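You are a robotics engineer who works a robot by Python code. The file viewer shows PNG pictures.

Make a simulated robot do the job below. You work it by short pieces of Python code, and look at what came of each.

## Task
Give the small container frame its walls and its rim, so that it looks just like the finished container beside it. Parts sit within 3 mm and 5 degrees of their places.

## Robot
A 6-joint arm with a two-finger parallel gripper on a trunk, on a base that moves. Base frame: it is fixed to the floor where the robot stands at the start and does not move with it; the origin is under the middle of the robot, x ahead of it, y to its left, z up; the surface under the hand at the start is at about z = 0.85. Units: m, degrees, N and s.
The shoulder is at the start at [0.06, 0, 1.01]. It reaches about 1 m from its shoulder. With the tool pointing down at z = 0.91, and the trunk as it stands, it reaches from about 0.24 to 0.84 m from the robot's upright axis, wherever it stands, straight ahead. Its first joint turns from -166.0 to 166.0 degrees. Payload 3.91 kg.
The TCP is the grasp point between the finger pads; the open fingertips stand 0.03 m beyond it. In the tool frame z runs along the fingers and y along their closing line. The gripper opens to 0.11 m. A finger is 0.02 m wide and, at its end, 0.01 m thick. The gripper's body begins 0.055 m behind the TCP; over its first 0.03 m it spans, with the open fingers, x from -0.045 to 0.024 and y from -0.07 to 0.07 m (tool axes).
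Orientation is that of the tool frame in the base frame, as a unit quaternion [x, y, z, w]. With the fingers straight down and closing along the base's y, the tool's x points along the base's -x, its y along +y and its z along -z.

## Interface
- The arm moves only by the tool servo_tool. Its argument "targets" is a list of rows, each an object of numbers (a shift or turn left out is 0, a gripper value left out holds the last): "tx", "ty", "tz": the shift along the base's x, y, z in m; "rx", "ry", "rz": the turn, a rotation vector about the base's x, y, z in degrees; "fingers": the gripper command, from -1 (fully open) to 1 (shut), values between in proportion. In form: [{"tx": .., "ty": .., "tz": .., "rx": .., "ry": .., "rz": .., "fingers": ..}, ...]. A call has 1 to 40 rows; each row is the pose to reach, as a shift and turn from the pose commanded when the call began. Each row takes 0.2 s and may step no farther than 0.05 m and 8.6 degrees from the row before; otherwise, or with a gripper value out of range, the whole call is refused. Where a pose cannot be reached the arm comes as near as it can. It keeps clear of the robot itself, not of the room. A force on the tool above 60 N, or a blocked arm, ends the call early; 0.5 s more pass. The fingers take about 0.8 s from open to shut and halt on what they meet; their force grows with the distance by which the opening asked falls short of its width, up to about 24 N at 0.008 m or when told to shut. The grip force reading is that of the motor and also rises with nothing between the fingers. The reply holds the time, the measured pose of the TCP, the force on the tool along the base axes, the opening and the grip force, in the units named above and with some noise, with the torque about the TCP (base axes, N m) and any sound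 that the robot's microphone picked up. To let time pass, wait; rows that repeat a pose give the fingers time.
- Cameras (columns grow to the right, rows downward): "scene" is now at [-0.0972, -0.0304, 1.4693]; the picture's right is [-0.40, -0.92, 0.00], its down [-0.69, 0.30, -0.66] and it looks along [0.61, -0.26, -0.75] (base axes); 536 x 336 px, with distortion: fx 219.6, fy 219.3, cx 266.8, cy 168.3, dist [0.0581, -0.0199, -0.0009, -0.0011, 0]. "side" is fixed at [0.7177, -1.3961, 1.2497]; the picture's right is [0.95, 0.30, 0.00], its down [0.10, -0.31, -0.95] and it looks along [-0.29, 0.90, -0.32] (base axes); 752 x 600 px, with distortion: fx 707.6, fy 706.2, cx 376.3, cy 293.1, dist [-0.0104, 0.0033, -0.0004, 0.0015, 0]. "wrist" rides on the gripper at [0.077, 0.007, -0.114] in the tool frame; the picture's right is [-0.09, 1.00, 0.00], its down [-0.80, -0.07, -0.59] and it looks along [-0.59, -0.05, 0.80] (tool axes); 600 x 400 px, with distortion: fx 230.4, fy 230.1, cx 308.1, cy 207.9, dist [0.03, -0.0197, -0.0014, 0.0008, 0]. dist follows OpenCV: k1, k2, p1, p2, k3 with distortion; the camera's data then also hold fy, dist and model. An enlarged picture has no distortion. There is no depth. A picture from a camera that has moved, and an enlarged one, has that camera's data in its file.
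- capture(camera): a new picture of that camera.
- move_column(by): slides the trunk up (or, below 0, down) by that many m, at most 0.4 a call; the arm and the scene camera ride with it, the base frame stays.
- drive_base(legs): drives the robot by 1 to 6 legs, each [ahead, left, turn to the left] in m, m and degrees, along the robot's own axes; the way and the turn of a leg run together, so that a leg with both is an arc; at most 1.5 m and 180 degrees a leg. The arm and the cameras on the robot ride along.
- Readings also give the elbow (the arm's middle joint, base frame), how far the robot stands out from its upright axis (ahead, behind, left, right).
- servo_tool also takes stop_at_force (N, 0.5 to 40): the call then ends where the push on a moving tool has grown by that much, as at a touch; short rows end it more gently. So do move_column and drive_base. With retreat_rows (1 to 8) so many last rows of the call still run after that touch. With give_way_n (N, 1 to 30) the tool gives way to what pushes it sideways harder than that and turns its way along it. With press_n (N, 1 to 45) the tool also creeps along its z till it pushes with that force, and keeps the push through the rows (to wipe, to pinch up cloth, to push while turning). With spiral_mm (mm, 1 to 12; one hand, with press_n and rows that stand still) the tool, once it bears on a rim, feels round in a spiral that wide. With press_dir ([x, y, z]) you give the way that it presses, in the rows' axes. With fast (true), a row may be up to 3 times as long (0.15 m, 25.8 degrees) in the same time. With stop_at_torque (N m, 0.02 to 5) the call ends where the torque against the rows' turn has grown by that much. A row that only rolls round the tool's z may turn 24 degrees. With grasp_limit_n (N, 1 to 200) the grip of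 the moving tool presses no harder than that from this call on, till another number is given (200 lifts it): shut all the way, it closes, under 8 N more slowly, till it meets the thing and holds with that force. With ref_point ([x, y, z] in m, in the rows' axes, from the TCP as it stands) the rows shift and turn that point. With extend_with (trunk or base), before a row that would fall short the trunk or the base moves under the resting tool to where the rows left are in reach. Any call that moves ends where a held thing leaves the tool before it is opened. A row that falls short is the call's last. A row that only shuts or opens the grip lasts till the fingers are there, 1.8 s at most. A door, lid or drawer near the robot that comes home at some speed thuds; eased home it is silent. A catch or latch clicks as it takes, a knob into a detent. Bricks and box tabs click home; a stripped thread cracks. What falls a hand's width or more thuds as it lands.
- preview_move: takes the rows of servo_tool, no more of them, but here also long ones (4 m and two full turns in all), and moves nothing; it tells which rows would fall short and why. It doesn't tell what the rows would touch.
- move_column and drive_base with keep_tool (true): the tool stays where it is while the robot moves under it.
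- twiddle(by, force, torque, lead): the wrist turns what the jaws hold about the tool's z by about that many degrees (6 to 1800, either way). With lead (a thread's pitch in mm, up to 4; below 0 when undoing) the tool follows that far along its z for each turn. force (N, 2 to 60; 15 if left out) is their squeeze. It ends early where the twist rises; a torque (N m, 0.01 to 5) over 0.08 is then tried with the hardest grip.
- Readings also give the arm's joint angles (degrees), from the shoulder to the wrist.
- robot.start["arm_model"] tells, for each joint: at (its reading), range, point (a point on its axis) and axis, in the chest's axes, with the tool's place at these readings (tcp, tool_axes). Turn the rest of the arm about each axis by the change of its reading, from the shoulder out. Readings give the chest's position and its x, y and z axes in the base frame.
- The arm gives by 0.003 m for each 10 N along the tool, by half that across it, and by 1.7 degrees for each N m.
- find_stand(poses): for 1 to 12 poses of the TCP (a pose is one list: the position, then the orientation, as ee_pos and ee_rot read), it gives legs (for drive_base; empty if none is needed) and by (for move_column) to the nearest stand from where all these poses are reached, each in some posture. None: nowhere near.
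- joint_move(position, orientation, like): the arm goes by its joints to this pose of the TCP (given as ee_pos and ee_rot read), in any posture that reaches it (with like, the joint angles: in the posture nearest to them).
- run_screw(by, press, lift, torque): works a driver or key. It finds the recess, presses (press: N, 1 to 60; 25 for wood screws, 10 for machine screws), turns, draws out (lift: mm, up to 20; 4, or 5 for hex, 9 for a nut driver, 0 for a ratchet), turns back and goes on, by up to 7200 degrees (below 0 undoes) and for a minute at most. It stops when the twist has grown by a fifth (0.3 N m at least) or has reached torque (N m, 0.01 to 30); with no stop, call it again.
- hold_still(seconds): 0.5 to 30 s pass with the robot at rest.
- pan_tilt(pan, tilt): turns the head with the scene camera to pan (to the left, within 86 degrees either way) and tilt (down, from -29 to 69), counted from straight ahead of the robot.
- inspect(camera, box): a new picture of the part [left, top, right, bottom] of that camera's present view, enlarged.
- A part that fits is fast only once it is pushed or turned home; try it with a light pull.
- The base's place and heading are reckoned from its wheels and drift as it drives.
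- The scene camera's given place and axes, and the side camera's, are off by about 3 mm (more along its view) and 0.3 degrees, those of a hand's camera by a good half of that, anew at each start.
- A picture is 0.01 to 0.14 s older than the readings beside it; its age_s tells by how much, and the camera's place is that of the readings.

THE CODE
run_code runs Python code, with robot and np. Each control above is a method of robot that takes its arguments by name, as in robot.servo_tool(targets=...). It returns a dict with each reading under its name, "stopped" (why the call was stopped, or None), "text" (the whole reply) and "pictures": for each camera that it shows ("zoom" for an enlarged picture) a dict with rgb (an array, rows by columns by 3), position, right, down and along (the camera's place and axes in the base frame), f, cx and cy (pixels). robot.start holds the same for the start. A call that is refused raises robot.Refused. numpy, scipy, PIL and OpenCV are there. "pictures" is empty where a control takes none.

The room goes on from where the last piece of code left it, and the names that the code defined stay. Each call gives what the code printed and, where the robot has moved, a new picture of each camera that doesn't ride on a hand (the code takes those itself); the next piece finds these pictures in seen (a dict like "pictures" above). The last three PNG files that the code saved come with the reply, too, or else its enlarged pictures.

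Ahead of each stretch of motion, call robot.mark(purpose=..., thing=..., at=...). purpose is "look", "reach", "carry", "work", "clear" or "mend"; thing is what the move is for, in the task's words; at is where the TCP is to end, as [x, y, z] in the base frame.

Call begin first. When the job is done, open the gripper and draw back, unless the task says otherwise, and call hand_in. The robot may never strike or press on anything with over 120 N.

Request:
begin()

```text
The code runs in /workdir/runs/start0.
time_s: 0.0
ee_pos: [0.4579, 0.1274, 1.1675]
ee_rot: [0.0, 1.0, 0.0, 0.0]
wrist_force: [0.6, -0.4, -0.4]
moment: [-0.01, 0.02, -0.01]
grip_width: 0.1102
finger_force: 0.2
joint angles: [-26.8, 14.0, 0.0, 78.5, 0.0, 87.5, 26.8]
elbow: [0.111, 0.0243, 1.4385]
trunk travel left (down, up): [-0.425, 0.115]
robot x, y, heading: [0.0013, -0.0017, 0.1]
stands out: [0.506, 0.28, 0.28, 0.28]
chest position: [0.0006, -0.0002, 1.0096]
chest axes: [[1.0, 0.0, -0.0005], [0.0, 1.0, -0.0004], [0.0005, 0.0004, 1.0]]
head pan, tilt: [-23.3, 48.4]
at 0 s; pictures: scene, side
```

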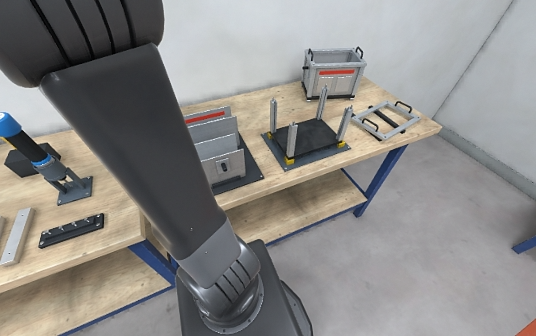

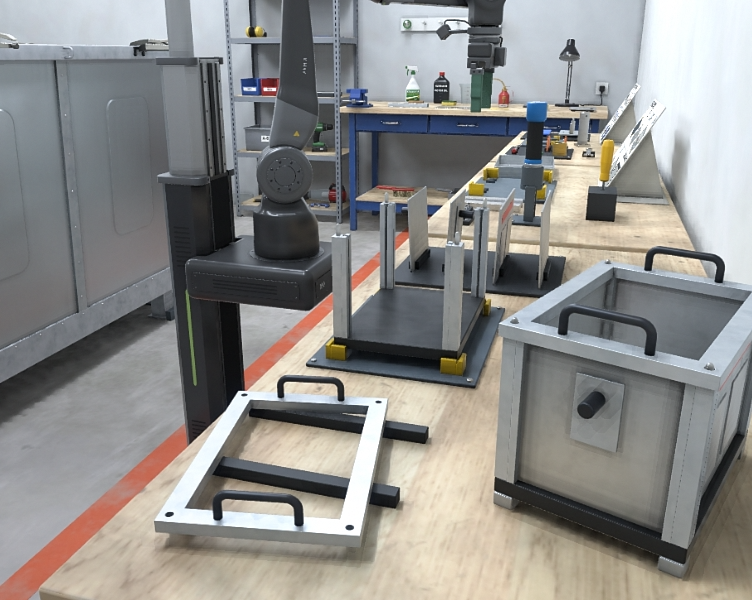

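```python
from PIL import Image
import cv2, json
print(robot.start.keys())
print(robot.start['arm_model'])
for k,v in robot.start['pictures'].items():
    print(k,{a:b for a,b in v.items() if a!='rgb'})
def save(p,name):
    Image.fromarray(p['rgb']).save(name)
r=robot.inspect(camera='scene',box=[170,90,280,200]); print(r['text']); save(r['pictures']['zoom'],'a.png')
r=robot.inspect(camera='scene',box=[250,75,370,185]); save(r['pictures']['zoom'],'b.png')
r=robot.inspect(camera='scene',box=[290,35,430,150]); save(r['pictures']['zoom'],'c.png')
print({a:b for a,b in r['pictures']['zoom'].items() if a!='rgb'})
```

```text
dict_keys(['stopped', 'text', 'time_s', 'ee_pos', 'ee_rot', 'wrist_force', 'moment', 'grip_width', 'finger_force', 'joint angles', 'elbow', 'trunk travel left (down, up)', 'robot x, y, heading', 'stands out', 'chest position', 'chest axes', 'head pan, tilt', 'pictures', 'arm_model'])
{'at': [-26.81, 13.96, 0.0, 78.53, 0.0, 87.51, 26.81], 'range': [[-164.0, 164.0], [-84.0, 118.0], [0.0, 0.0], [2.0, 152.0], [-164.0, 164.0], [-115.0, 115.0], [-172.0, 172.0]], 'point': [[0.0596, -0.0003, -0.1799], [0.0595, -0.0004, 0.0001], [0.0872, 0.0136, 0.1254], [0.1086, 0.0243, 0.4295], [0.2094, 0.0753, 0.3747], [0.457, 0.1275, 0.3642], [0.4571, 0.1275, 0.2942]], 'axis': [[0.0005, 0.0004, -1.0], [-0.451, 0.8925, 0.0001], [0.0, 0.0, 0.0], [-0.451, 0.8925, 0.0001], [0.8917, 0.4506, -0.0428], [-0.451, 0.8925, 0.0001], [0.0005, 0.0004, -1.0]], 'slides': [False, False, False, False, False, False, False], 'tcp': [0.4571, 0.1275, 0.1592], 'tool_axes': [[-1.0, 0.0, -0.0005], [0.0, 1.0, 0.0004], [0.0005, 0.0004, -1.0]]}
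scene {'position': array([-0.0972, -0.0304,  1.4693]), 'right': array([-3.952e-01, -9.186e-01,  6.000e-04]), 'down': array([-0.6869,  0.2951, -0.6642]), 'along': array([ 0.6099, -0.2629, -0.7476]), 'f': 219.6, 'cx': 266.8, 'cy': 168.3, 'fy': 219.3, 'dist': array([ 0.0581, -0.0199, -0.0009, -0.0011,  0.    ]), 'model': 'radial', 'age_s': 0.022}
wrist {'position': array([0.3808, 0.1354, 1.2834]), 'right': array([ 8.810e-02,  9.961e-01, -7.000e-04]), 'down': array([ 0.8016, -0.0704,  0.5938]), 'along': array([ 0.5915, -0.0529, -0.8046]), 'f': 230.4, 'cx': 308.1, 'cy': 207.9, 'fy': 230.1, 'dist': array([ 0.03  , -0.0197, -0.0014,  0.0008,  0.    ]), 'model': 'radial', 'age_s': 0.044}
side {'position': array([ 0.7177, -1.3961,  1.2497]), 'right': array([0.9524, 0.3047, 0.    ]), 'down': array([ 0.0976, -0.3051, -0.9473]), 'along': array([-0.2887,  0.9023, -0.3203]), 'f': 707.6, 'cx': 376.3, 'cy': 293.1, 'fy': 706.2, 'dist': array([-0.0104,  0.0033, -0.0004,  0.0015,  0.    ]), 'model': 'radial', 'age_s': 0.036}
3.03 times; it has an f, cx and cy of its own
{'position': array([-0.0972, -0.0304,  1.4693]), 'right': array([-3.952e-01, -9.186e-01,  6.000e-04]), 'down': array([-0.6869,  0.2951, -0.6642]), 'along': array([ 0.6099, -0.2629, -0.7476]), 'f': 644.6, 'cx': 0.3, 'cy': 384.0, 'age_s': 0.022}
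at 0 s; pictures: a.png, b.png, c.png
```

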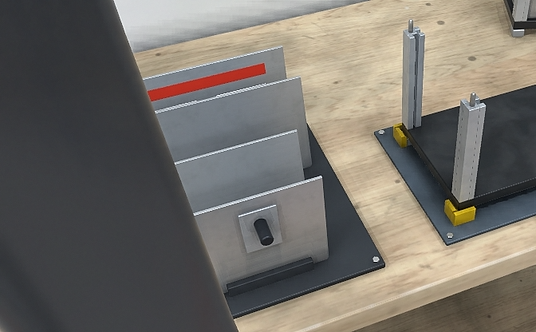

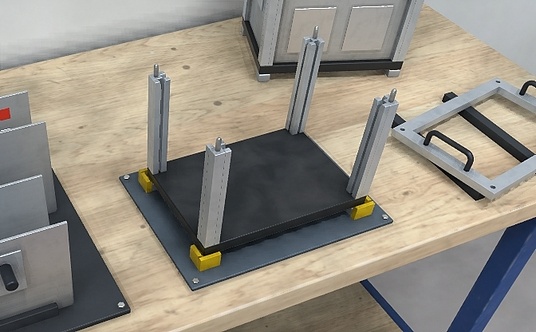

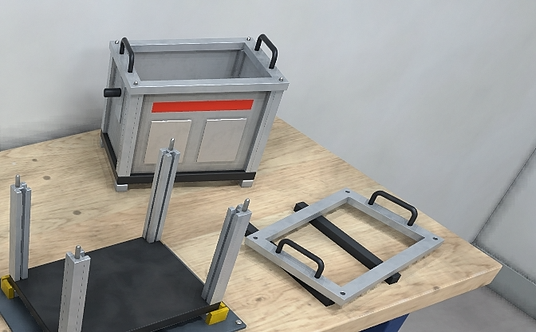

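```python
r=robot.capture(camera='wrist'); save(r['pictures']['wrist'],'a.png'); W0=r['pictures']['wrist']
r=robot.inspect(camera='side',box=[380,160,580,320]); save(r['pictures']['zoom'],'b.png')
r=robot.inspect(camera='side',box=[480,230,752,590]); save(r['pictures']['zoom'],'c.png')
```

```text
at 0 s; pictures: a.png, b.png, c.png
```

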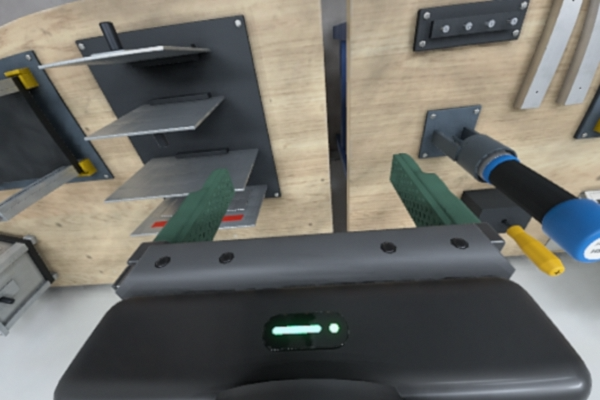

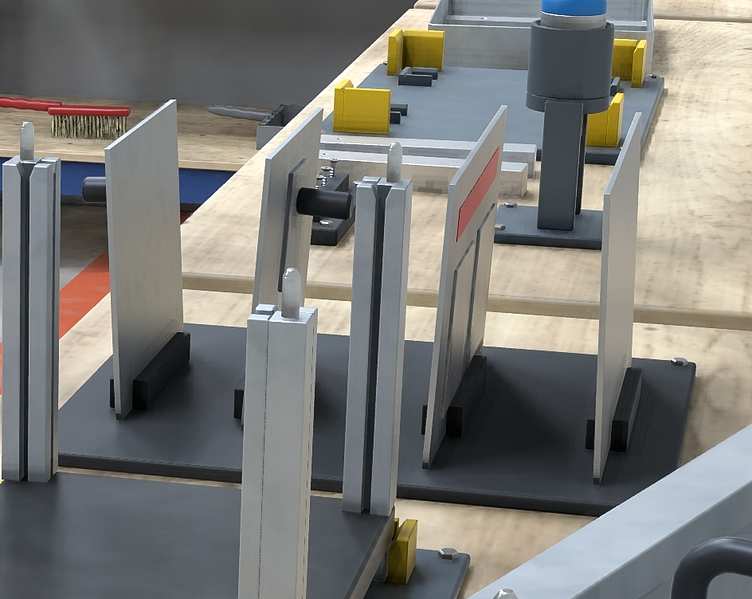

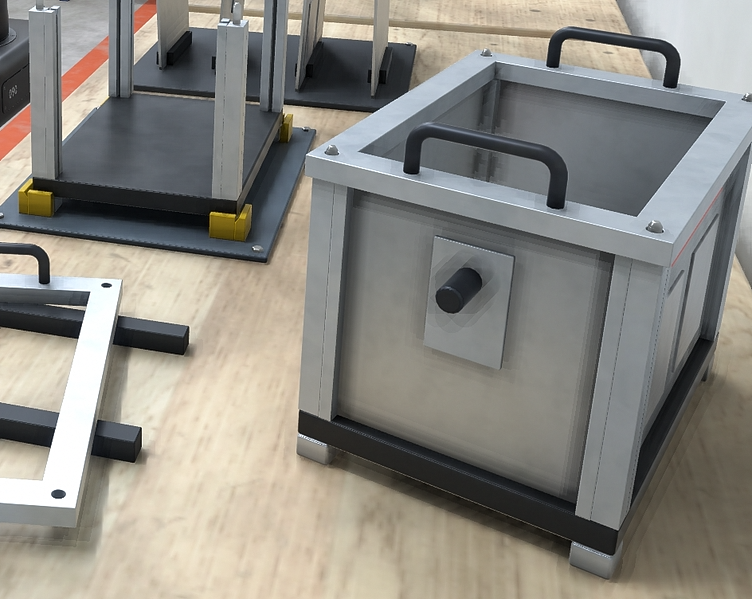

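```python
P={}
def zoom(cam,box,name):
    r=robot.inspect(camera=cam,box=box); p=r['pictures']['zoom']; P[name]=p; save(p,name+'.png'); print(name,r['text'],p['f'],p['cx'],p['cy'],p['rgb'].shape); return p
def ray(p,u,v):
    if 'dist' in p and p['dist'] is not None and np.any(p['dist']):
        K=np.array([[p['f'],0,p['cx']],[0,p.get('fy',p['f']),p['cy']],[0,0,1]])
        x,y=cv2.undistortPointsIter(np.array([[[u,v]]],float),K,np.array(p['dist']),None,None,(3,100,1e-10))[0,0]
    else:
        x=(u-p['cx'])/p['f']; y=(v-p['cy'])/p.get('fy',p['f'])
    d=x*np.array(p['right'])+y*np.array(p['down'])+np.array(p['along'])
    return np.array(p['position']),d/np.linalg.norm(d)
def proj(p,X):
    X=np.atleast_2d(X)-np.array(p['position'])
    c=np.stack([X@p['right'],X@p['down'],X@p['along']],1)
    x=c[:,0]/c[:,2]; y=c[:,1]/c[:,2]
    if 'dist' in p and p['dist'] is not None and np.any(p['dist']):
        k1,k2,p1,p2,k3=p['dist']; r2=x*x+y*y; s=1+k1*r2+k2*r2**2+k3*r2**3
        x,y=x*s+2*p1*x*y+p2*(r2+2*x*x), y*s+p1*(r2+2*y*y)+2*p2*x*y
    return np.stack([x*p['f']+p['cx'],y*p.get('fy',p['f'])+p['cy']],1)
def onz(p,u,v,z):
    o,d=ray(p,u,v); return o+d*(z-o[2])/d[2]
def tri(obs):
    A=np.zeros((3,3)); b=np.zeros(3); R=[]
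    for p,u,v in obs:
        o,d=ray(p,u,v); M=np.eye(3)-np.outer(d,d); A+=M; b+=M@o; R.append((o,M))
    X=np.linalg.solve(A,b)
    return X,[round(float(np.linalg.norm(M@(X-o)))*1000,1) for o,M in R]
np.set_printoptions(precision=4,suppress=True)
zoom('side',[320,180,500,324],'s_fr_top')
zoom('side',[300,270,510,400],'s_fr_bot')
zoom('scene',[262,78,362,140],'h_fr_top')
```

```text
s_fr_top 4.15 times; it has an f, cx and cy of its own 2937.6 236.3 470.4 (599, 752, 3)
s_fr_bot 3.58 times; it has an f, cx and cy of its own 2533.2 273.4 149.0 (599, 752, 3)
h_fr_top 5.40 times; it has an f, cx and cy of its own 1185.6 26.4 482.9 (332, 536, 3)
at 0 s; pictures: s_fr_top.png, s_fr_bot.png, h_fr_top.png
```

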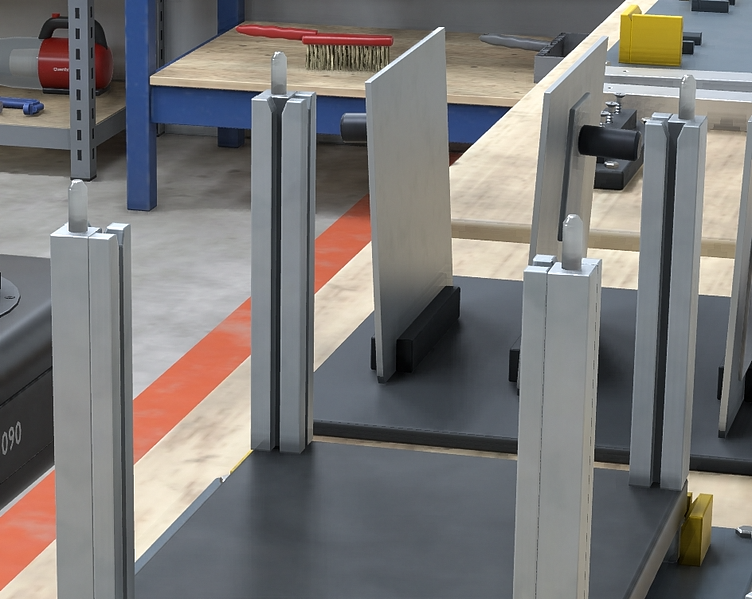

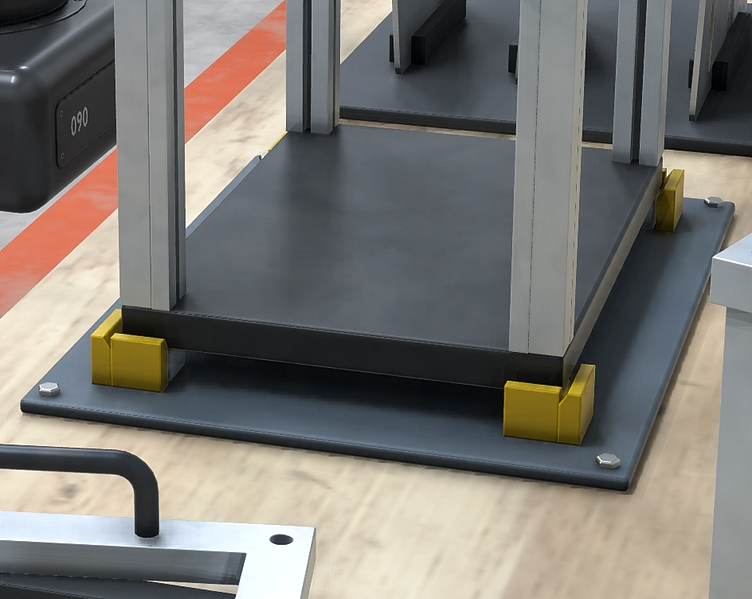

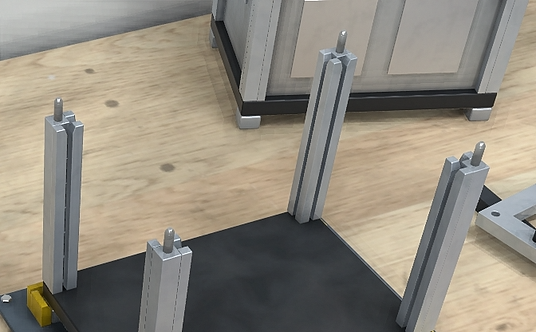

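```python
s=P['s_fr_top'];h=P['h_fr_top']
for n,a,b in [('--',(78,180),(482,142)),('-+',(279,52),(170,229)),('+-',(573,214),(343,31)),('++',(688,75),(59,98))]:
    print(n,tri([(s,*a),(h,*b)]))
zoom('side',[370,185,420,225],'s_p1')
zoom('side',[460,190,510,230],'s_p2')
zoom('side',[432,222,482,262],'s_p3')
```

```text
-- (array([ 0.4016, -0.565 ,  1.0447]), [1.2, 1.2])
-+ (array([ 0.3976, -0.3372,  1.0445]), [2.0, 2.0])
+- (array([ 0.5563, -0.5615,  1.0455]), [2.0, 2.0])
++ (array([ 0.553 , -0.3355,  1.0454]), [2.7, 2.7])
s_p1 14.94 times; it has an f, cx and cy of its own 10570.5 96.8 1618.5 (599, 752, 3)
s_p2 14.94 times; it has an f, cx and cy of its own 10570.5 -1247.6 1542.8 (599, 752, 3)
s_p3 14.94 times; it has an f, cx and cy of its own 10570.5 -829.6 1064.1 (599, 752, 3)
at 0 s; pictures: s_p1.png, s_p2.png, s_p3.png
```

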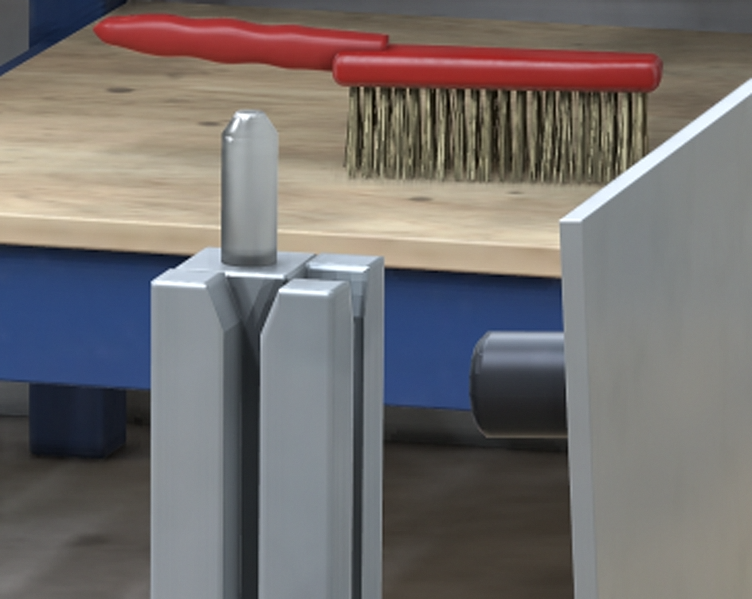

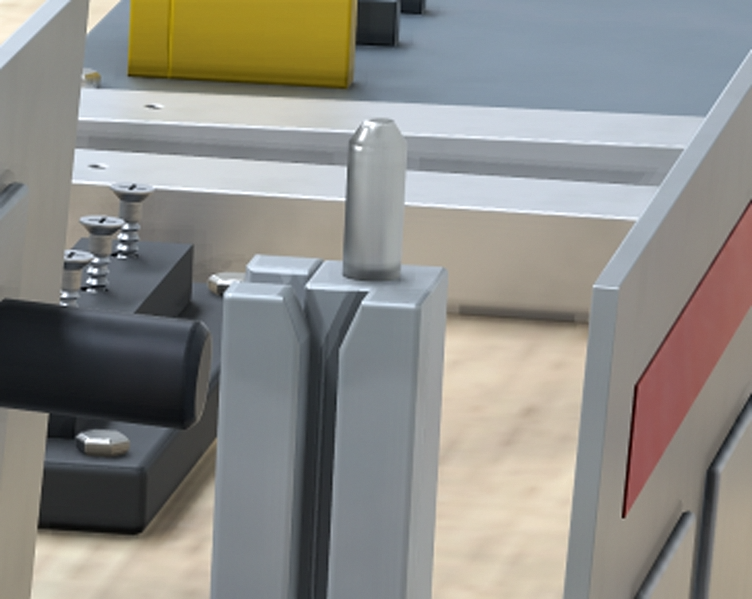

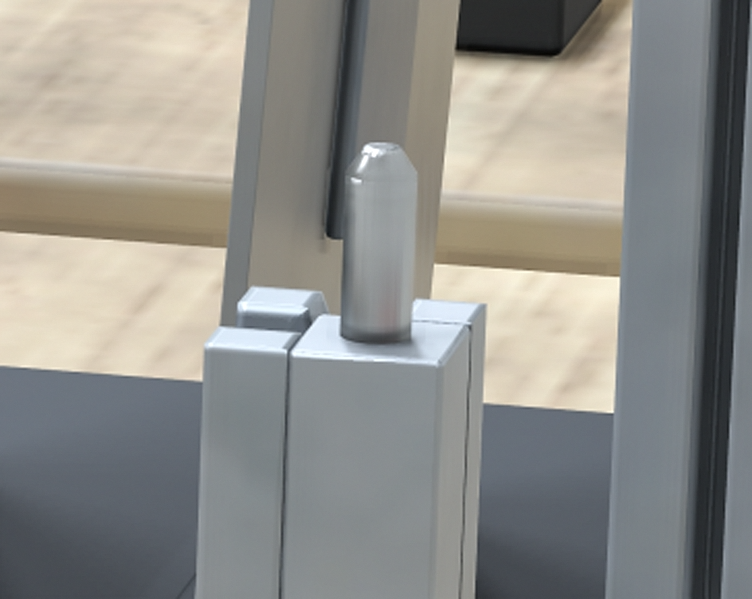

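```python
zoom('scene',[292,42,378,106],'h_fin')
zoom('scene',[345,92,428,146],'h_rim')
zoom('side',[140,360,440,570],'s_rim')
```

```text
h_fin 5.28 times; it has an f, cx and cy of its own 1158.8 -86.5 655.1 (332, 536, 3)
h_rim 6.18 times; it has an f, cx and cy of its own 1356.8 -457.5 465.6 (332, 536, 3)
s_rim 2.50 times; it has an f, cx and cy of its own 1766.6 592.9 -132.0 (599, 752, 3)
at 0 s; pictures: h_fin.png, h_rim.png, s_rim.png
```

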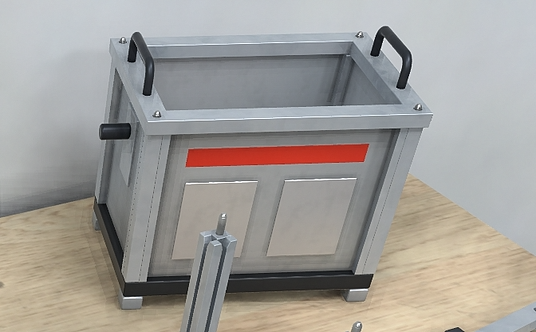

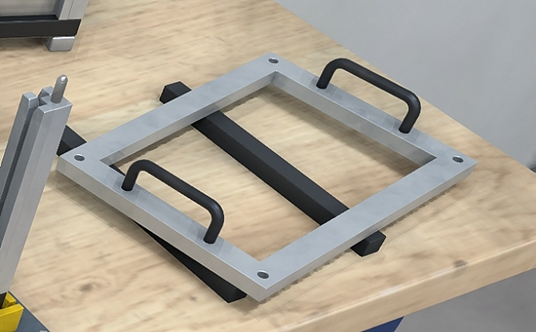

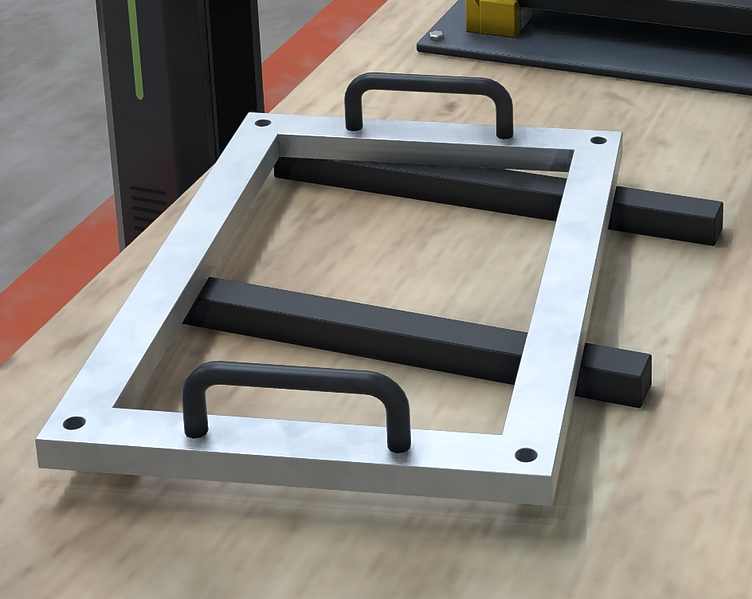

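```python
zoom('side',[660,300,752,540],'s_fin2')
zoom('scene',[175,98,265,160],'h_rack')
zoom('wrist',[20,0,300,250],'w_rack')
```

```text
s_fin2 2.48 times; it has an f, cx and cy of its own 1758.1 -221.8 -17.5 (599, 752, 3)
h_rack 5.38 times; it has an f, cx and cy of its own 1181.0 516.8 376.0 (332, 536, 3)
w_rack 1.50 times; it has an f, cx and cy of its own 345.2 536.6 331.3 (396, 600, 3)
at 0 s; pictures: s_fin2.png, h_rack.png, w_rack.png
```

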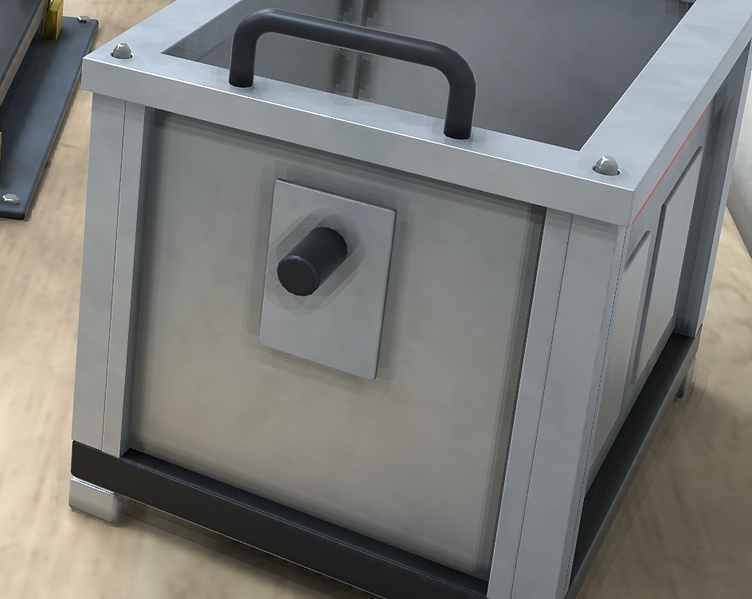

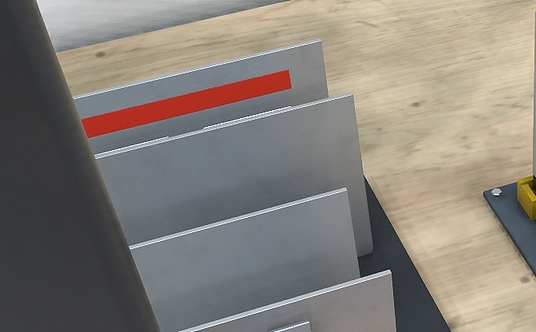

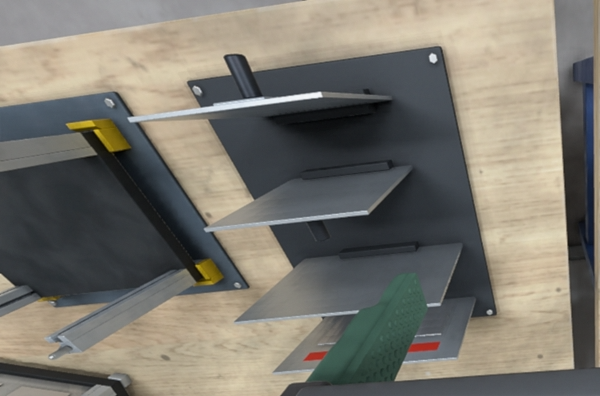

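```python
zoom('side',[395,178,495,288],'s_rk1')
zoom('side',[470,180,570,298],'s_rk2')
zoom('scene',[195,120,255,200],'h_rk2')
```

```text
s_rk1 5.43 times; it has an f, cx and cy of its own 3844.5 2.8 626.4 (599, 752, 3)
s_rk2 5.07 times; it has an f, cx and cy of its own 3585.4 -351.9 574.1 (599, 752, 3)
h_rk2 4.15 times; it has an f, cx and cy of its own 912.1 440.3 199.9 (332, 536, 3)
at 0 s; pictures: s_rk1.png, s_rk2.png, h_rk2.png
```

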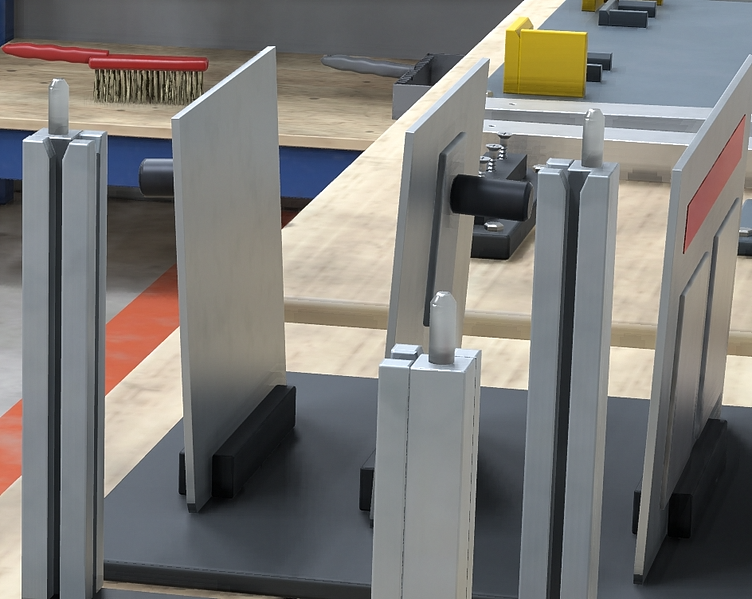

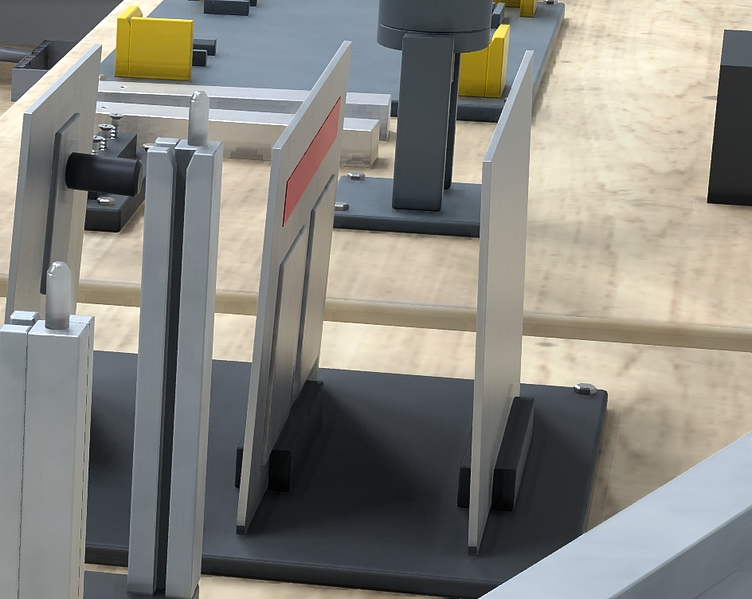

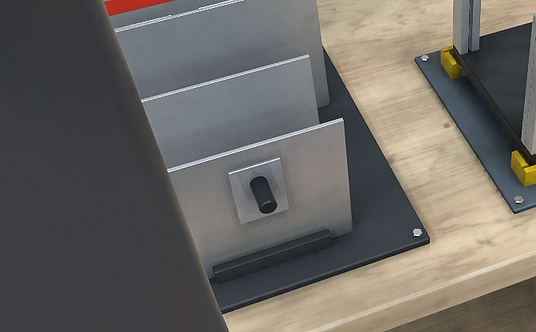

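```python
s1,s2,w,h=P['s_rk1'],P['s_rk2'],P['w_rack'],P['h_rack']
C={}
C['1a']=tri([(s1,175,118),(w,129,119),(h,390,271)])
C['1b']=tri([(s1,273,47),(w,322,95)])
C['2a']=tri([(s1,409,131),(w,205,230),(h,346,188)])
C['2b']=tri([(s1,486,59),(w,368,213)])
C['3a']=tri([(s2,276,147),(w,235,321),(h,353,95)])
C['3b']=tri([(s2,348,41),(w,441,304)])
C['4a']=tri([(s2,487,161),(w,274,372),(h,321,41)])
C['4b']=tri([(s2,530,51),(w,458,357)])
for k,v in C.items(): print(k,v)
print('bot1',onz(s1,193,511,0.858), 'bot3',onz(s2,241,533,0.858),'bot4',onz(s2,473,553,0.858))
sr,hr=P['s_rim'],P['h_rim']
for a,b in [((263,122),(263,274)),((598,140),(80,157)),((74,423),(458,159)),((526,455),(273,61))]:
    print(tri([(sr,*a),(hr,*b)]))
sb=P['s_fr_bot']
print('bolt',tri([(sb,713,200),(w,238,285)]), tri([(s2,585,387),(w,489,312)]))
```

```text
1a (array([ 0.3826, -0.1576,  0.9989]), [1.8, 4.5, 5.5])
1b (array([ 0.3791, -0.0122,  0.9964]), [1.1, 1.1])
2a (array([ 0.4631, -0.1572,  0.999 ]), [1.6, 4.4, 5.6])
2b (array([ 0.4595, -0.0115,  0.996 ]), [0.6, 0.6])
3a (array([ 0.5558, -0.1911,  0.9982]), [0.5, 5.1, 5.5])
3b (array([0.5515, 0.0263, 0.996 ]), [0.6, 0.6])
4a (array([ 0.6265, -0.1902,  0.9979]), [1.2, 5.0, 5.8])
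4b (array([0.6212, 0.0274, 0.9954]), [1.0, 1.0])
bot1 [ 0.3896 -0.1526  0.858 ] bot3 [ 0.5502 -0.1857  0.858 ] bot4 [ 0.6304 -0.1836  0.858 ]
(array([ 0.351 , -0.7458,  0.8795]), [0.4, 0.4])
(array([ 0.5037, -0.7161,  0.8802]), [1.2, 1.2])
(array([ 0.3953, -0.9672,  0.8799]), [0.6, 0.6])
(array([ 0.5479, -0.9369,  0.8805]), [0.3, 0.3])
bolt (array([ 0.5773, -0.3005,  0.8579]), [0.1, 0.1]) (array([0.6524, 0.0411, 0.8592]), [0.7, 0.7])
at 0 s; pictures: none, as the robot has not moved
```

```python
zoom('side',[420,0,540,120],'s_g0')
zoom('side',[450,55,510,120],'s_g0b')
zoom('wrist',[130,130,490,280],'w_g0')
st=robot.start
print(proj(P['s_g0b'],[[0.4579,0.1274-0.055,1.1375],[0.4579,0.1274+0.055,1.1375]]))
print(proj(P['w_g0'],[[0.4579,0.1274-0.055,1.1375],[0.4579,0.1274+0.055,1.1375]]))
```

```text
s_g0 4.97 times; it has an f, cx and cy of its own 3516.2 -139.0 1460.8 (599, 752, 3)
s_g0b 9.18 times; it has an f, cx and cy of its own 6495.6 -575.7 2191.1 (599, 752, 3)
w_g0 1.68 times; it has an f, cx and cy of its own 388.0 297.3 202.5 (396, 600, 3)
[[329.0823 530.4855]
 [412.3996 495.847 ]]
[[166.9943 154.9196]
 [427.1366 134.475 ]]
at 0 s; pictures: s_g0.png, s_g0b.png, w_g0.png
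```

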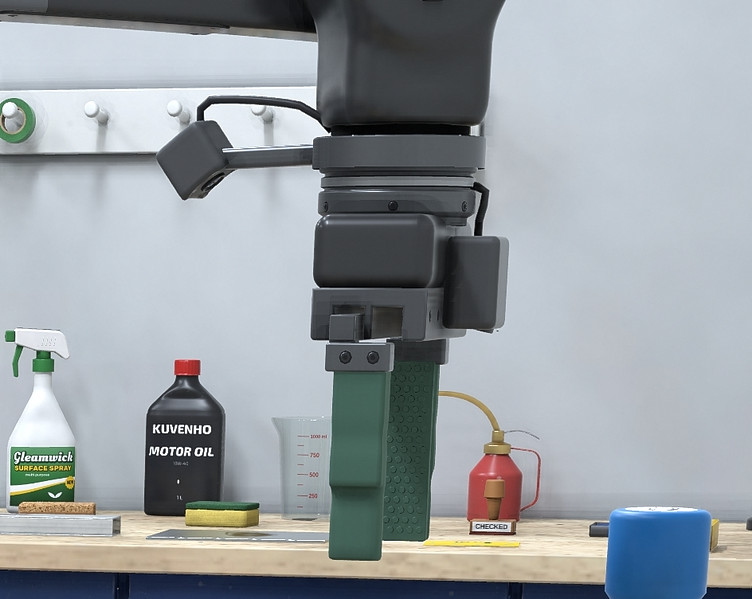

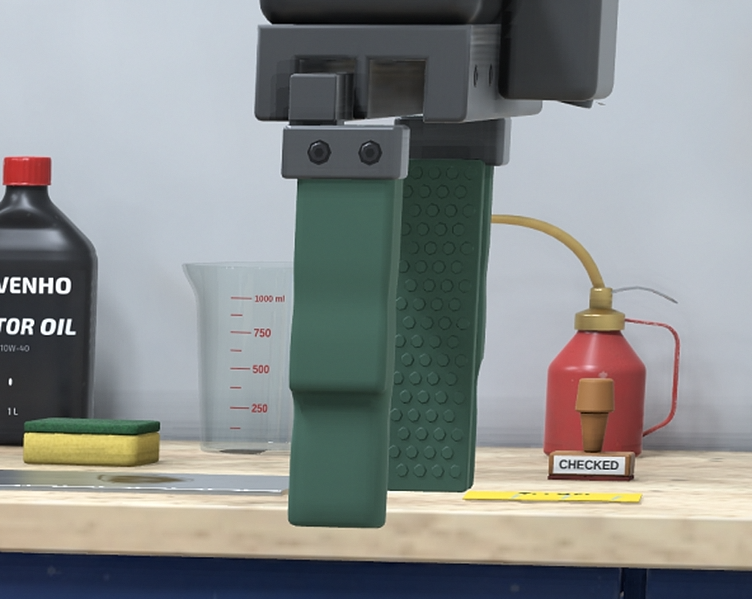

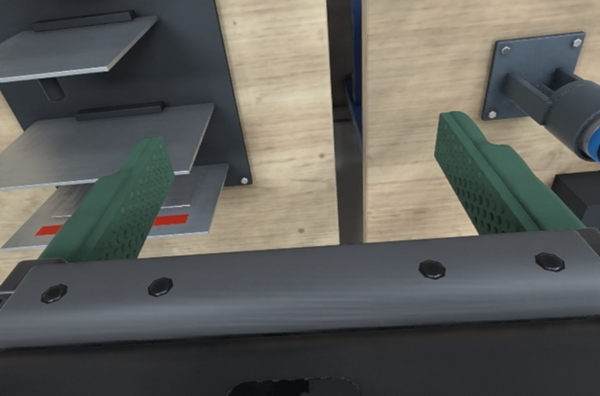

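```python
from scipy.spatial.transform import Rotation as Rot
R0=Rot.from_quat([0,1,0,0])
def Q(psi): return (Rot.from_euler('z',psi,degrees=True)*R0)
poses=[[0.624,-0.082,1.20]+list(Q(90).as_quat()),[0.555,-0.45,1.20]+list(Q(90).as_quat()),[0.478,-0.563,1.20]+list(Q(0).as_quat()),[0.526,-0.826,0.89]+list(Q(-79).as_quat()),[0.526,-0.826,1.1]+list(Q(-79).as_quat()),[0.385,-0.085,1.01]+list(Q(90).as_quat())]
print(robot.find_stand(poses=poses)['text'])
zoom('scene',[200,170,450,336],'h_base')
sr=P['s_rim']
for uv in [(724,204),(651,355),(640,376),(715,218),(210,278)]:
    print(uv,onz(sr,*uv,0.868))
hr=P['h_rim']
for uv in [(167,86),(180,81),(366,243),(380,232),(229,296),(243,288)]:
    print(uv,onz(hr,*uv,0.868))
```

```text
legs: [[0.0, -0.45, 0.0]]
by: 0.1
h_base 2.05 times; it has an f, cx and cy of its own 450.0 153.1 -3.7 (332, 536, 3)
(724, 204) [ 0.5656 -0.7349  0.868 ]
(651, 355) [ 0.5664 -0.8524  0.868 ]
(640, 376) [ 0.5662 -0.8663  0.868 ]
(715, 218) [ 0.5648 -0.7477  0.868 ]
(210, 278) [ 0.3838 -0.8552  0.868 ]
(167, 86) [ 0.5669 -0.8531  0.868 ]
(180, 81) [ 0.5685 -0.8674  0.868 ]
(366, 243) [ 0.3576 -0.8489  0.868 ]
(380, 232) [ 0.3629 -0.8672  0.868 ]
(229, 296) [ 0.3516 -0.7225  0.868 ]
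(243, 288) [ 0.3542 -0.7368  0.868 ]
at 0 s; pictures: scene, side, h_base.png
```

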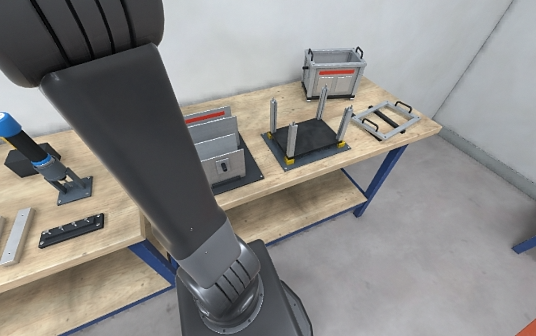

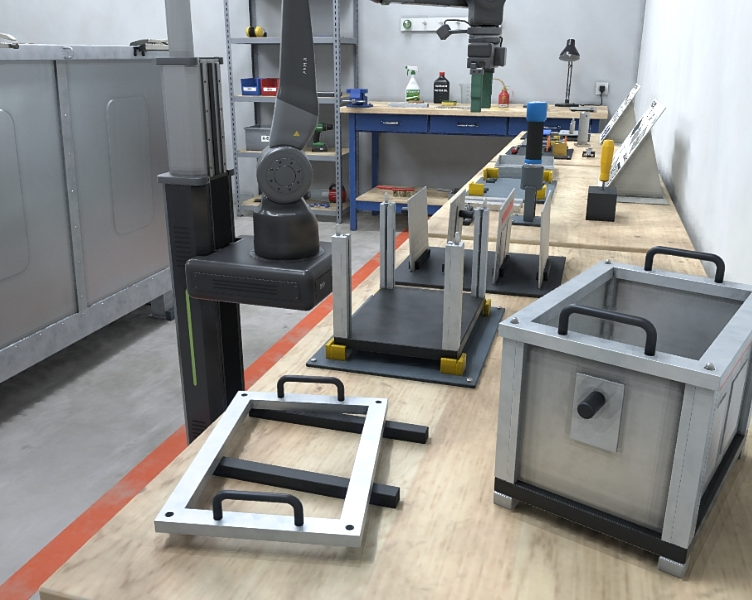

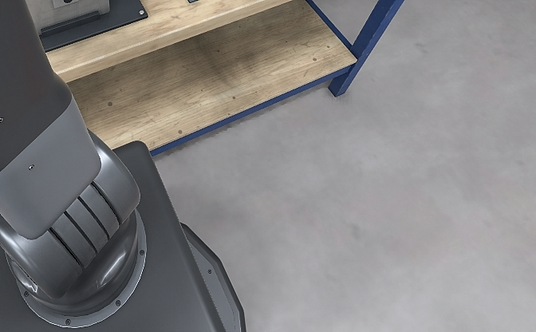

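```python
def arm(by,hd,tcp):
    c,s=np.cos(np.radians(hd)),np.sin(np.radians(hd))
    Rb=np.array([[c,-s,0],[s,c,0],[0,0,1]]); b=np.array([0,by,0])
    S=b+Rb@np.array([0.06,0,1.01]); cam=b+Rb@np.array([-0.0972,-0.0304,1.4693])
    Wp=np.array(tcp)+[0,0,0.205]; d=Wp-S; r=np.hypot(*d[:2]); L=np.linalg.norm(d)
    a=np.arccos(np.clip((0.433**2+L*L-0.369**2)/(2*0.433*L),-1,1)); el=np.arctan2(d[2],r)+a
    u=np.array([d[0]/r,d[1]/r,0]); E=S+0.433*(u*np.cos(el)+np.array([0,0,np.sin(el)]))
    fa=np.degrees(np.arccos((Wp-E)[2]/0.369))
    return cam,S,E,Wp,L,fa
def clear(cam,X,S,E,Wp):
    ts=np.linspace(0,1,200)[:,None]; ln=cam+ts*(np.array(X)-cam); m=9
    for A,B,rad in [(S,E,0.047),(E,Wp,0.042)]:
        sg=A+np.linspace(0,1,60)[:,None]*(B-A)
        m=min(m,np.min(np.linalg.norm(ln[:,None]-sg[None],axis=2))-rad)
    return round(m*1000)
posts={'--':(0.402,-0.563,1.03),'+-':(0.556,-0.561,1.03),'-+':(0.398,-0.337,1.03),'++':(0.553,-0.335,1.03)}
for by,hd in [(-0.2,0),(-0.26,0),(-0.26,25),(-0.3,35),(-0.4,0)]:
    print(by,hd)
    for n,t in [('+x',(0.55,-0.449,1.19)),('-x',(0.405,-0.45,1.19)),('+y',(0.476,-0.34,1.19)),('-y',(0.479,-0.56,1.19)),('rim',(0.555,-0.449,1.07)),('rimg',(0.526,-0.826,0.89))]:
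        cam,S,E,Wp,L,fa=arm(by,hd,t)
        print('  ',n,round(L,3),round(fa),{k:clear(cam,v,S,E,Wp) for k,v in posts.items()})
```

```text
-0.2 0
   +x 0.671 91 {'--': 81, '+-': 51, '-+': -12, '++': -31}
   -x 0.574 97 {'--': 64, '+-': 43, '-+': -1, '++': -13}
   +y 0.584 97 {'--': 80, '+-': 60, '-+': 10, '++': -1}
   -y 0.673 91 {'--': 49, '+-': 17, '-+': -39, '++': -33}
   rim 0.614 108 {'--': 83, '+-': 52, '-+': -15, '++': -35}
   rimg 0.785 97 {'--': -34, '+-': 42, '-+': 75, '++': 133}
-0.26 0
   +x 0.651 93 {'--': 69, '+-': 44, '-+': -28, '++': -38}
   -x 0.551 97 {'--': 55, '+-': 39, '-+': -10, '++': -15}
   +y 0.572 97 {'--': 68, '+-': 51, '-+': -6, '++': -11}
   -y 0.643 93 {'--': 42, '+-': 16, '-+': -45, '++': -33}
   rim 0.592 110 {'--': 72, '+-': 45, '-+': -31, '++': -43}
   rimg 0.738 108 {'--': -40, '+-': 21, '-+': 72, '++': 117}
-0.26 25
   +x 0.663 92 {'--': 101, '+-': 78, '-+': 8, '++': -1}
   -x 0.564 97 {'--': 91, '+-': 78, '-+': 32, '++': 29}
   +y 0.581 97 {'--': 106, '+-': 92, '-+': 39, '++': 36}
   -y 0.659 92 {'--': 70, '+-': 46, '-+': -16, '++': -27}
   rim 0.606 109 {'--': 102, '+-': 78, '-+': 3, '++': -6}
   rimg 0.761 104 {'--': -45, '+-': 18, '-+': 65, '++': 111}
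-0.3 35
   +x 0.658 92 {'--': 104, '+-': 86, '-+': 11, '++': 9}
   -x 0.556 97 {'--': 98, '+-': 89, '-+': 43, '++': 44}
   +y 0.58 97 {'--': 112, '+-': 101, '-+': 45, '++': 47}
   -y 0.648 93 {'--': 75, '+-': 56, '-+': -9, '++': -14}
   rim 0.6 110 {'--': 104, '+-': 85, '-+': 5, '++': 2}
   rimg 0.741 108 {'--': -46, '+-': 8, '-+': 63, '++': 101}
-0.4 0
   +x 0.625 95 {'--': 36, '+-': 22, '-+': -26, '++': -33}
   -x 0.519 97 {'--': 21, '+-': 13, '-+': -42, '++': -35}
   +y 0.57 97 {'--': 38, '+-': 28, '-+': -44, '++': -39}
   -y 0.591 96 {'--': 17, '+-': 3, '-+': -20, '++': -24}
   rim 0.564 112 {'--': 38, '+-': 25, '-+': -22, '++': -28}
   rimg 0.637 123 {'--': -24, '+-': 15, '-+': 97, '++': 117}
at 0 s; pictures: none, as the robot has not moved
```

```python
p=zoom('scene',[270,265,330,335],'h_base2')
hb=P['h_base']
for z in [0.1,0.2,0.3]:
    print(z,[np.round(onz(hb,*uv,z)[:2],3) for uv in [(186,224),(222,255),(245,315),(246,330)]])
print('leg',onz(hb,337,97,0),onz(hb,346,92,0))
print('edge',onz(hb,300,0,0.85),onz(hb,70,72,0.85))
```

```text
h_base2 4.92 times; it has an f, cx and cy of its own 1081.3 106.1 -470.9 (332, 536, 3)
0.1 [array([ 0.198, -0.259]), array([ 0.09 , -0.314]), array([-0.049, -0.302]), array([-0.076, -0.288])]
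0.2 [array([ 0.176, -0.242]), array([ 0.076, -0.293]), array([-0.053, -0.282]), array([-0.078, -0.27 ])]
0.3 [array([ 0.155, -0.225]), array([ 0.063, -0.273]), array([-0.056, -0.262]), array([-0.079, -0.251])]
leg [ 0.386  -0.9688  0.    ] [ 0.3896 -1.0124 -0.    ]
edge [ 0.2937 -0.4913  0.85  ] [ 0.3116 -0.0618  0.85  ]
at 0 s; pictures: h_base2.png
```

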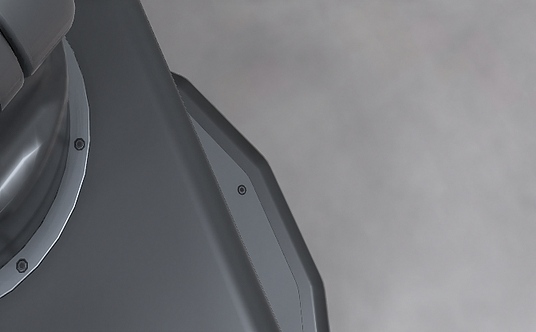

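```python
P['h0']=robot.start['pictures']['scene']; P['w0']=W0; P['s0']=robot.start['pictures']['side']
robot.mark(purpose='reach',thing='end wall',at=[0.333,0.039,1.1675])
r=robot.drive_base(legs=[[-0.0785,-0.2931,30]])
print(r['text']); LAST=r
r=robot.capture(camera='wrist'); P['w1']=r['pictures']['wrist']; save(P['w1'],'w1.png')
```

```text
time_s: 2.2
ee_pos: [0.3396, 0.0262, 1.1684]
ee_rot: [-0.254, 0.967, -0.001, -0.001]
wrist_force: [0.6, 1.5, -0.9]
moment: [0.02, -0.03, 0.0]
grip_width: 0.1102
finger_force: 0.1
joint angles: [-26.8, 14.0, 0.0, 78.5, 0.0, 87.6, 26.8]
elbow: [0.0859, -0.2357, 1.4416]
trunk travel left (down, up): [-0.425, 0.115]
robot x, y, heading: [0.0039, -0.3086, 29.4]
stands out: [0.507, 0.28, 0.28, 0.28]
chest position: [0.0025, -0.3096, 1.0105]
chest axes: [[0.8715, 0.4905, -0.0006], [-0.4905, 0.8715, -0.0008], [0.0002, 0.001, 1.0]]
head pan, tilt: [-23.3, 48.4]
at 2 s; pictures: scene, side, w1.png
```

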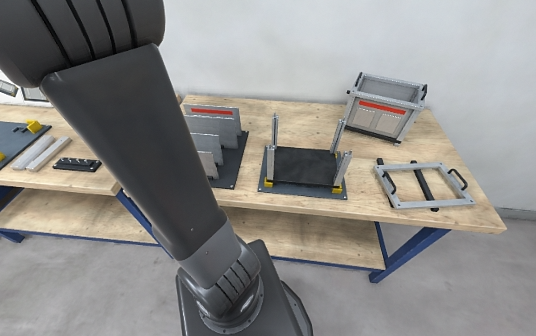

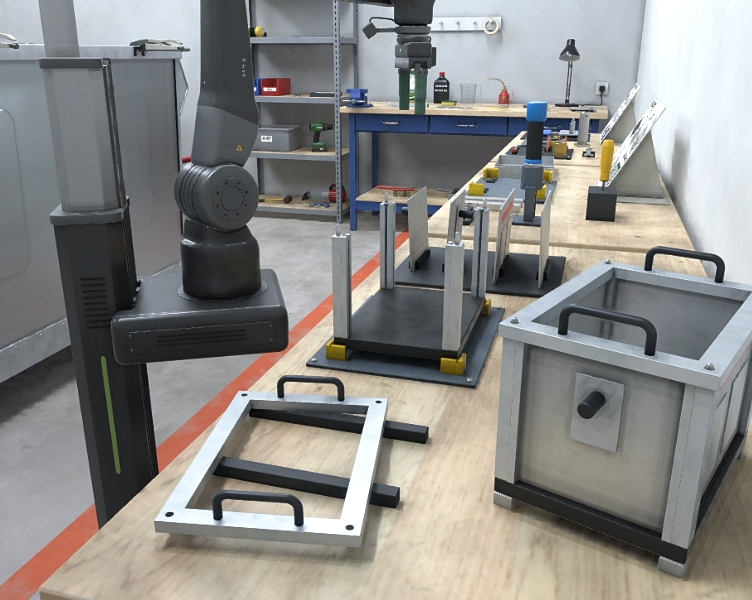

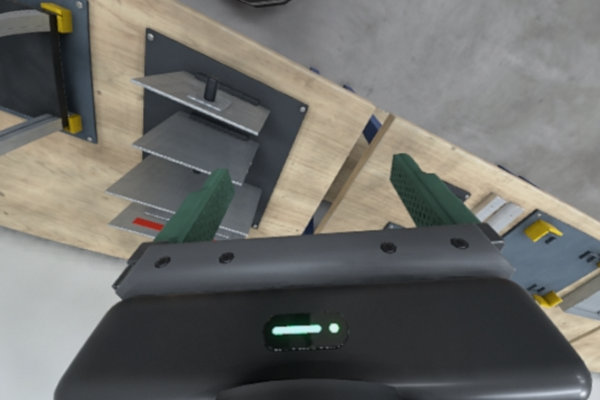

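```python
for i in range(3):
    for c in ['scene','wrist']:
        r=robot.capture(camera=c); p=r['pictures'][c]
        print(c,p['position'],p['along'],p['right'],r.get('ee_pos'),r.get('ee_rot'))
P['h1']=robot.capture(camera='scene')['pictures']['scene']
zoom('scene',[262,108,352,164],'h1_top')
zoom('scene',[252,142,352,204],'h1_bot')
zoom('wrist',[80,20,320,240],'w1_rack')
```

```text
scene [-0.0673 -0.3844  1.4693] [ 0.6605  0.0698 -0.7475] [ 0.1062 -0.9943  0.001 ] None None
wrist [ 0.2697 -0.0041  1.2827] [ 0.5417  0.2425 -0.8049] [-0.4112  0.9115 -0.002 ] None None
scene [-0.0673 -0.3844  1.4693] [ 0.6605  0.0698 -0.7475] [ 0.1062 -0.9943  0.001 ] None None
wrist [ 0.2697 -0.0041  1.2827] [ 0.5417  0.2425 -0.8049] [-0.4112  0.9115 -0.002 ] None None
scene [-0.0673 -0.3844  1.4693] [ 0.6605  0.0698 -0.7475] [ 0.1062 -0.9943  0.001 ] None None
wrist [ 0.2697 -0.0041  1.2827] [ 0.5417  0.2425 -0.8049] [-0.4112  0.9115 -0.002 ] None None
h1_top 5.95 times; it has an f, cx and cy of its own 1306.7 30.4 357.2 (332, 536, 3)
h1_bot 5.36 times; it has an f, cx and cy of its own 1176.6 80.8 140.6 (332, 536, 3)
w1_rack 1.79 times; it has an f, cx and cy of its own 413.4 495.0 337.9 (396, 600, 3)
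at 2 s; pictures: h1_top.png, h1_bot.png, w1_rack.png
```

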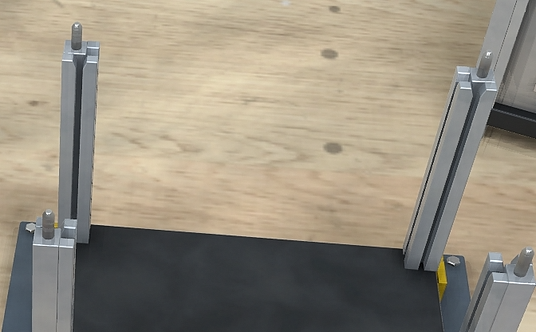

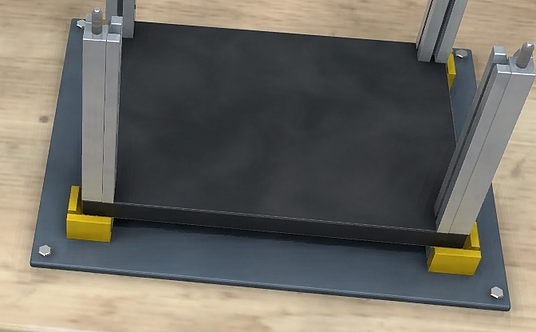

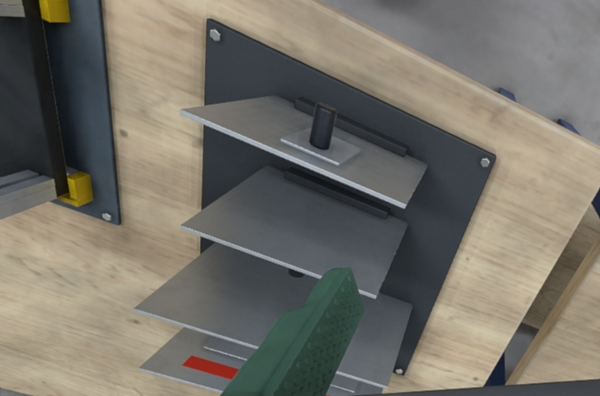

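```python
from PIL import ImageDraw
SH={}
def full(cam):
    return robot.capture(camera=cam)['pictures'][cam]
def tile(cam,X,mmpp=0.15,n=240,fp=None,corr=None):
    fp=fp or full(cam); c=corr(fp) if corr else fp
    uv=proj(c,X)[0]; dep=(np.array(X)-c['position'])@c['along']
    H,W=fp['rgb'].shape[:2]
    ft=dep/(mmpp/1000); half=max(n/2*fp['f']/ft*1.15,H/12)
    box=[int(max(0,uv[0]-half)),int(max(0,uv[1]-half)),int(min(W,uv[0]+half+1)),int(min(H,uv[1]+half+1))]
    if box[2]-box[0]<8 or box[3]-box[1]<8: 
        t=dict(fp); t['rgb']=np.zeros((n,n,3),np.uint8); t['cam']=cam; return t
    z=robot.inspect(camera=cam,box=box)['pictures']['zoom']; zc=corr(dict(z,cam=cam)) if corr else z
    k=ft/z['f']; c0=proj(zc,X)[0]
    M=np.array([[k,0,n/2-k*c0[0]],[0,k,n/2-k*c0[1]]])
    t={a:z[a] for a in ['position','right','down','along']}
    t.update(rgb=cv2.warpAffine(z['rgb'],M,(n,n),flags=cv2.INTER_CUBIC),f=ft,cx=k*z['cx']+M[0,2],cy=k*z['cy']+M[1,2],cam=cam)
    return t
def sheet(name,items,cols=4,n=240,corr=None,draw=None,cross=True):
    rows=-(-len(items)//cols); im=Image.new('RGB',(cols*n,rows*n)); T=[]; F={}
    for i,(cam,lab,X,mm) in enumerate(items):
        if cam not in F: F[cam]=dict(full(cam),cam=cam)
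        t=tile(cam,X,mm,n,F[cam],corr); t['lab']=lab; T.append(t)
        ti=Image.fromarray(t['rgb']); d=ImageDraw.Draw(ti)
        if cross:
            c=n//2
            for a,b in [((c-22,c),(c-14,c)),((c+14,c),(c+22,c)),((c,c-22),(c,c-14)),((c,c+14),(c,c+22))]: d.line([a,b],fill=(255,0,255))
        if draw: draw(corr(t) if corr else t,d)
        d.text((3,3),f'{cam} {lab}',fill=(255,255,0)); d.rectangle([0,0,n-1,n-1],outline=(0,0,0))
        im.paste(ti,((i%cols)*n,(i//cols)*n))
    im.save(name+'.png'); SH[name]=(T,cols,n)
def pick(name,u,v):
    T,cols,n=SH[name]; t=T[int(v//n)*cols+int(u//n)]
    return t,u%n,v%n
PT={'p--':[0.4016,-0.565,1.0447],'p-+':[0.3976,-0.3372,1.0445],'p+-':[0.5563,-0.5615,1.0455],'p++':[0.553,-0.3355,1.0454]}
sb=P['s_fr_bot']
PT['b++']=onz(sb,713,200,0.858); PT['b+-']=onz(sb,608,459,0.858); PT['b--']=onz(sb,49,387,0.858)
PT['b-+']=PT['b--']+PT['b++']-PT['b+-']
print(PT)
sheet('A',[('side',k,PT[k],0.15) for k in ['p--','p-+','p+-','p++','b--','b+-','b++']]+[('wrist','b++',PT['b++'],0.25)]+[('scene',k,PT[k],0.15) for k in ['p--','p-+','p+-','p++','b--','b+-','b++','b-+']])
```

```text
{'p--': [0.4016, -0.565, 1.0447], 'p-+': [0.3976, -0.3372, 1.0445], 'p+-': [0.5563, -0.5615, 1.0455], 'p++': [0.553, -0.3355, 1.0454], 'b++': array([ 0.5775, -0.3007,  0.858 ]), 'b+-': array([ 0.5822, -0.5833,  0.858 ]), 'b--': array([ 0.3695, -0.5859,  0.858 ]), 'b-+': array([ 0.3648, -0.3033,  0.858 ])}
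at 2 s; pictures: A.png
```

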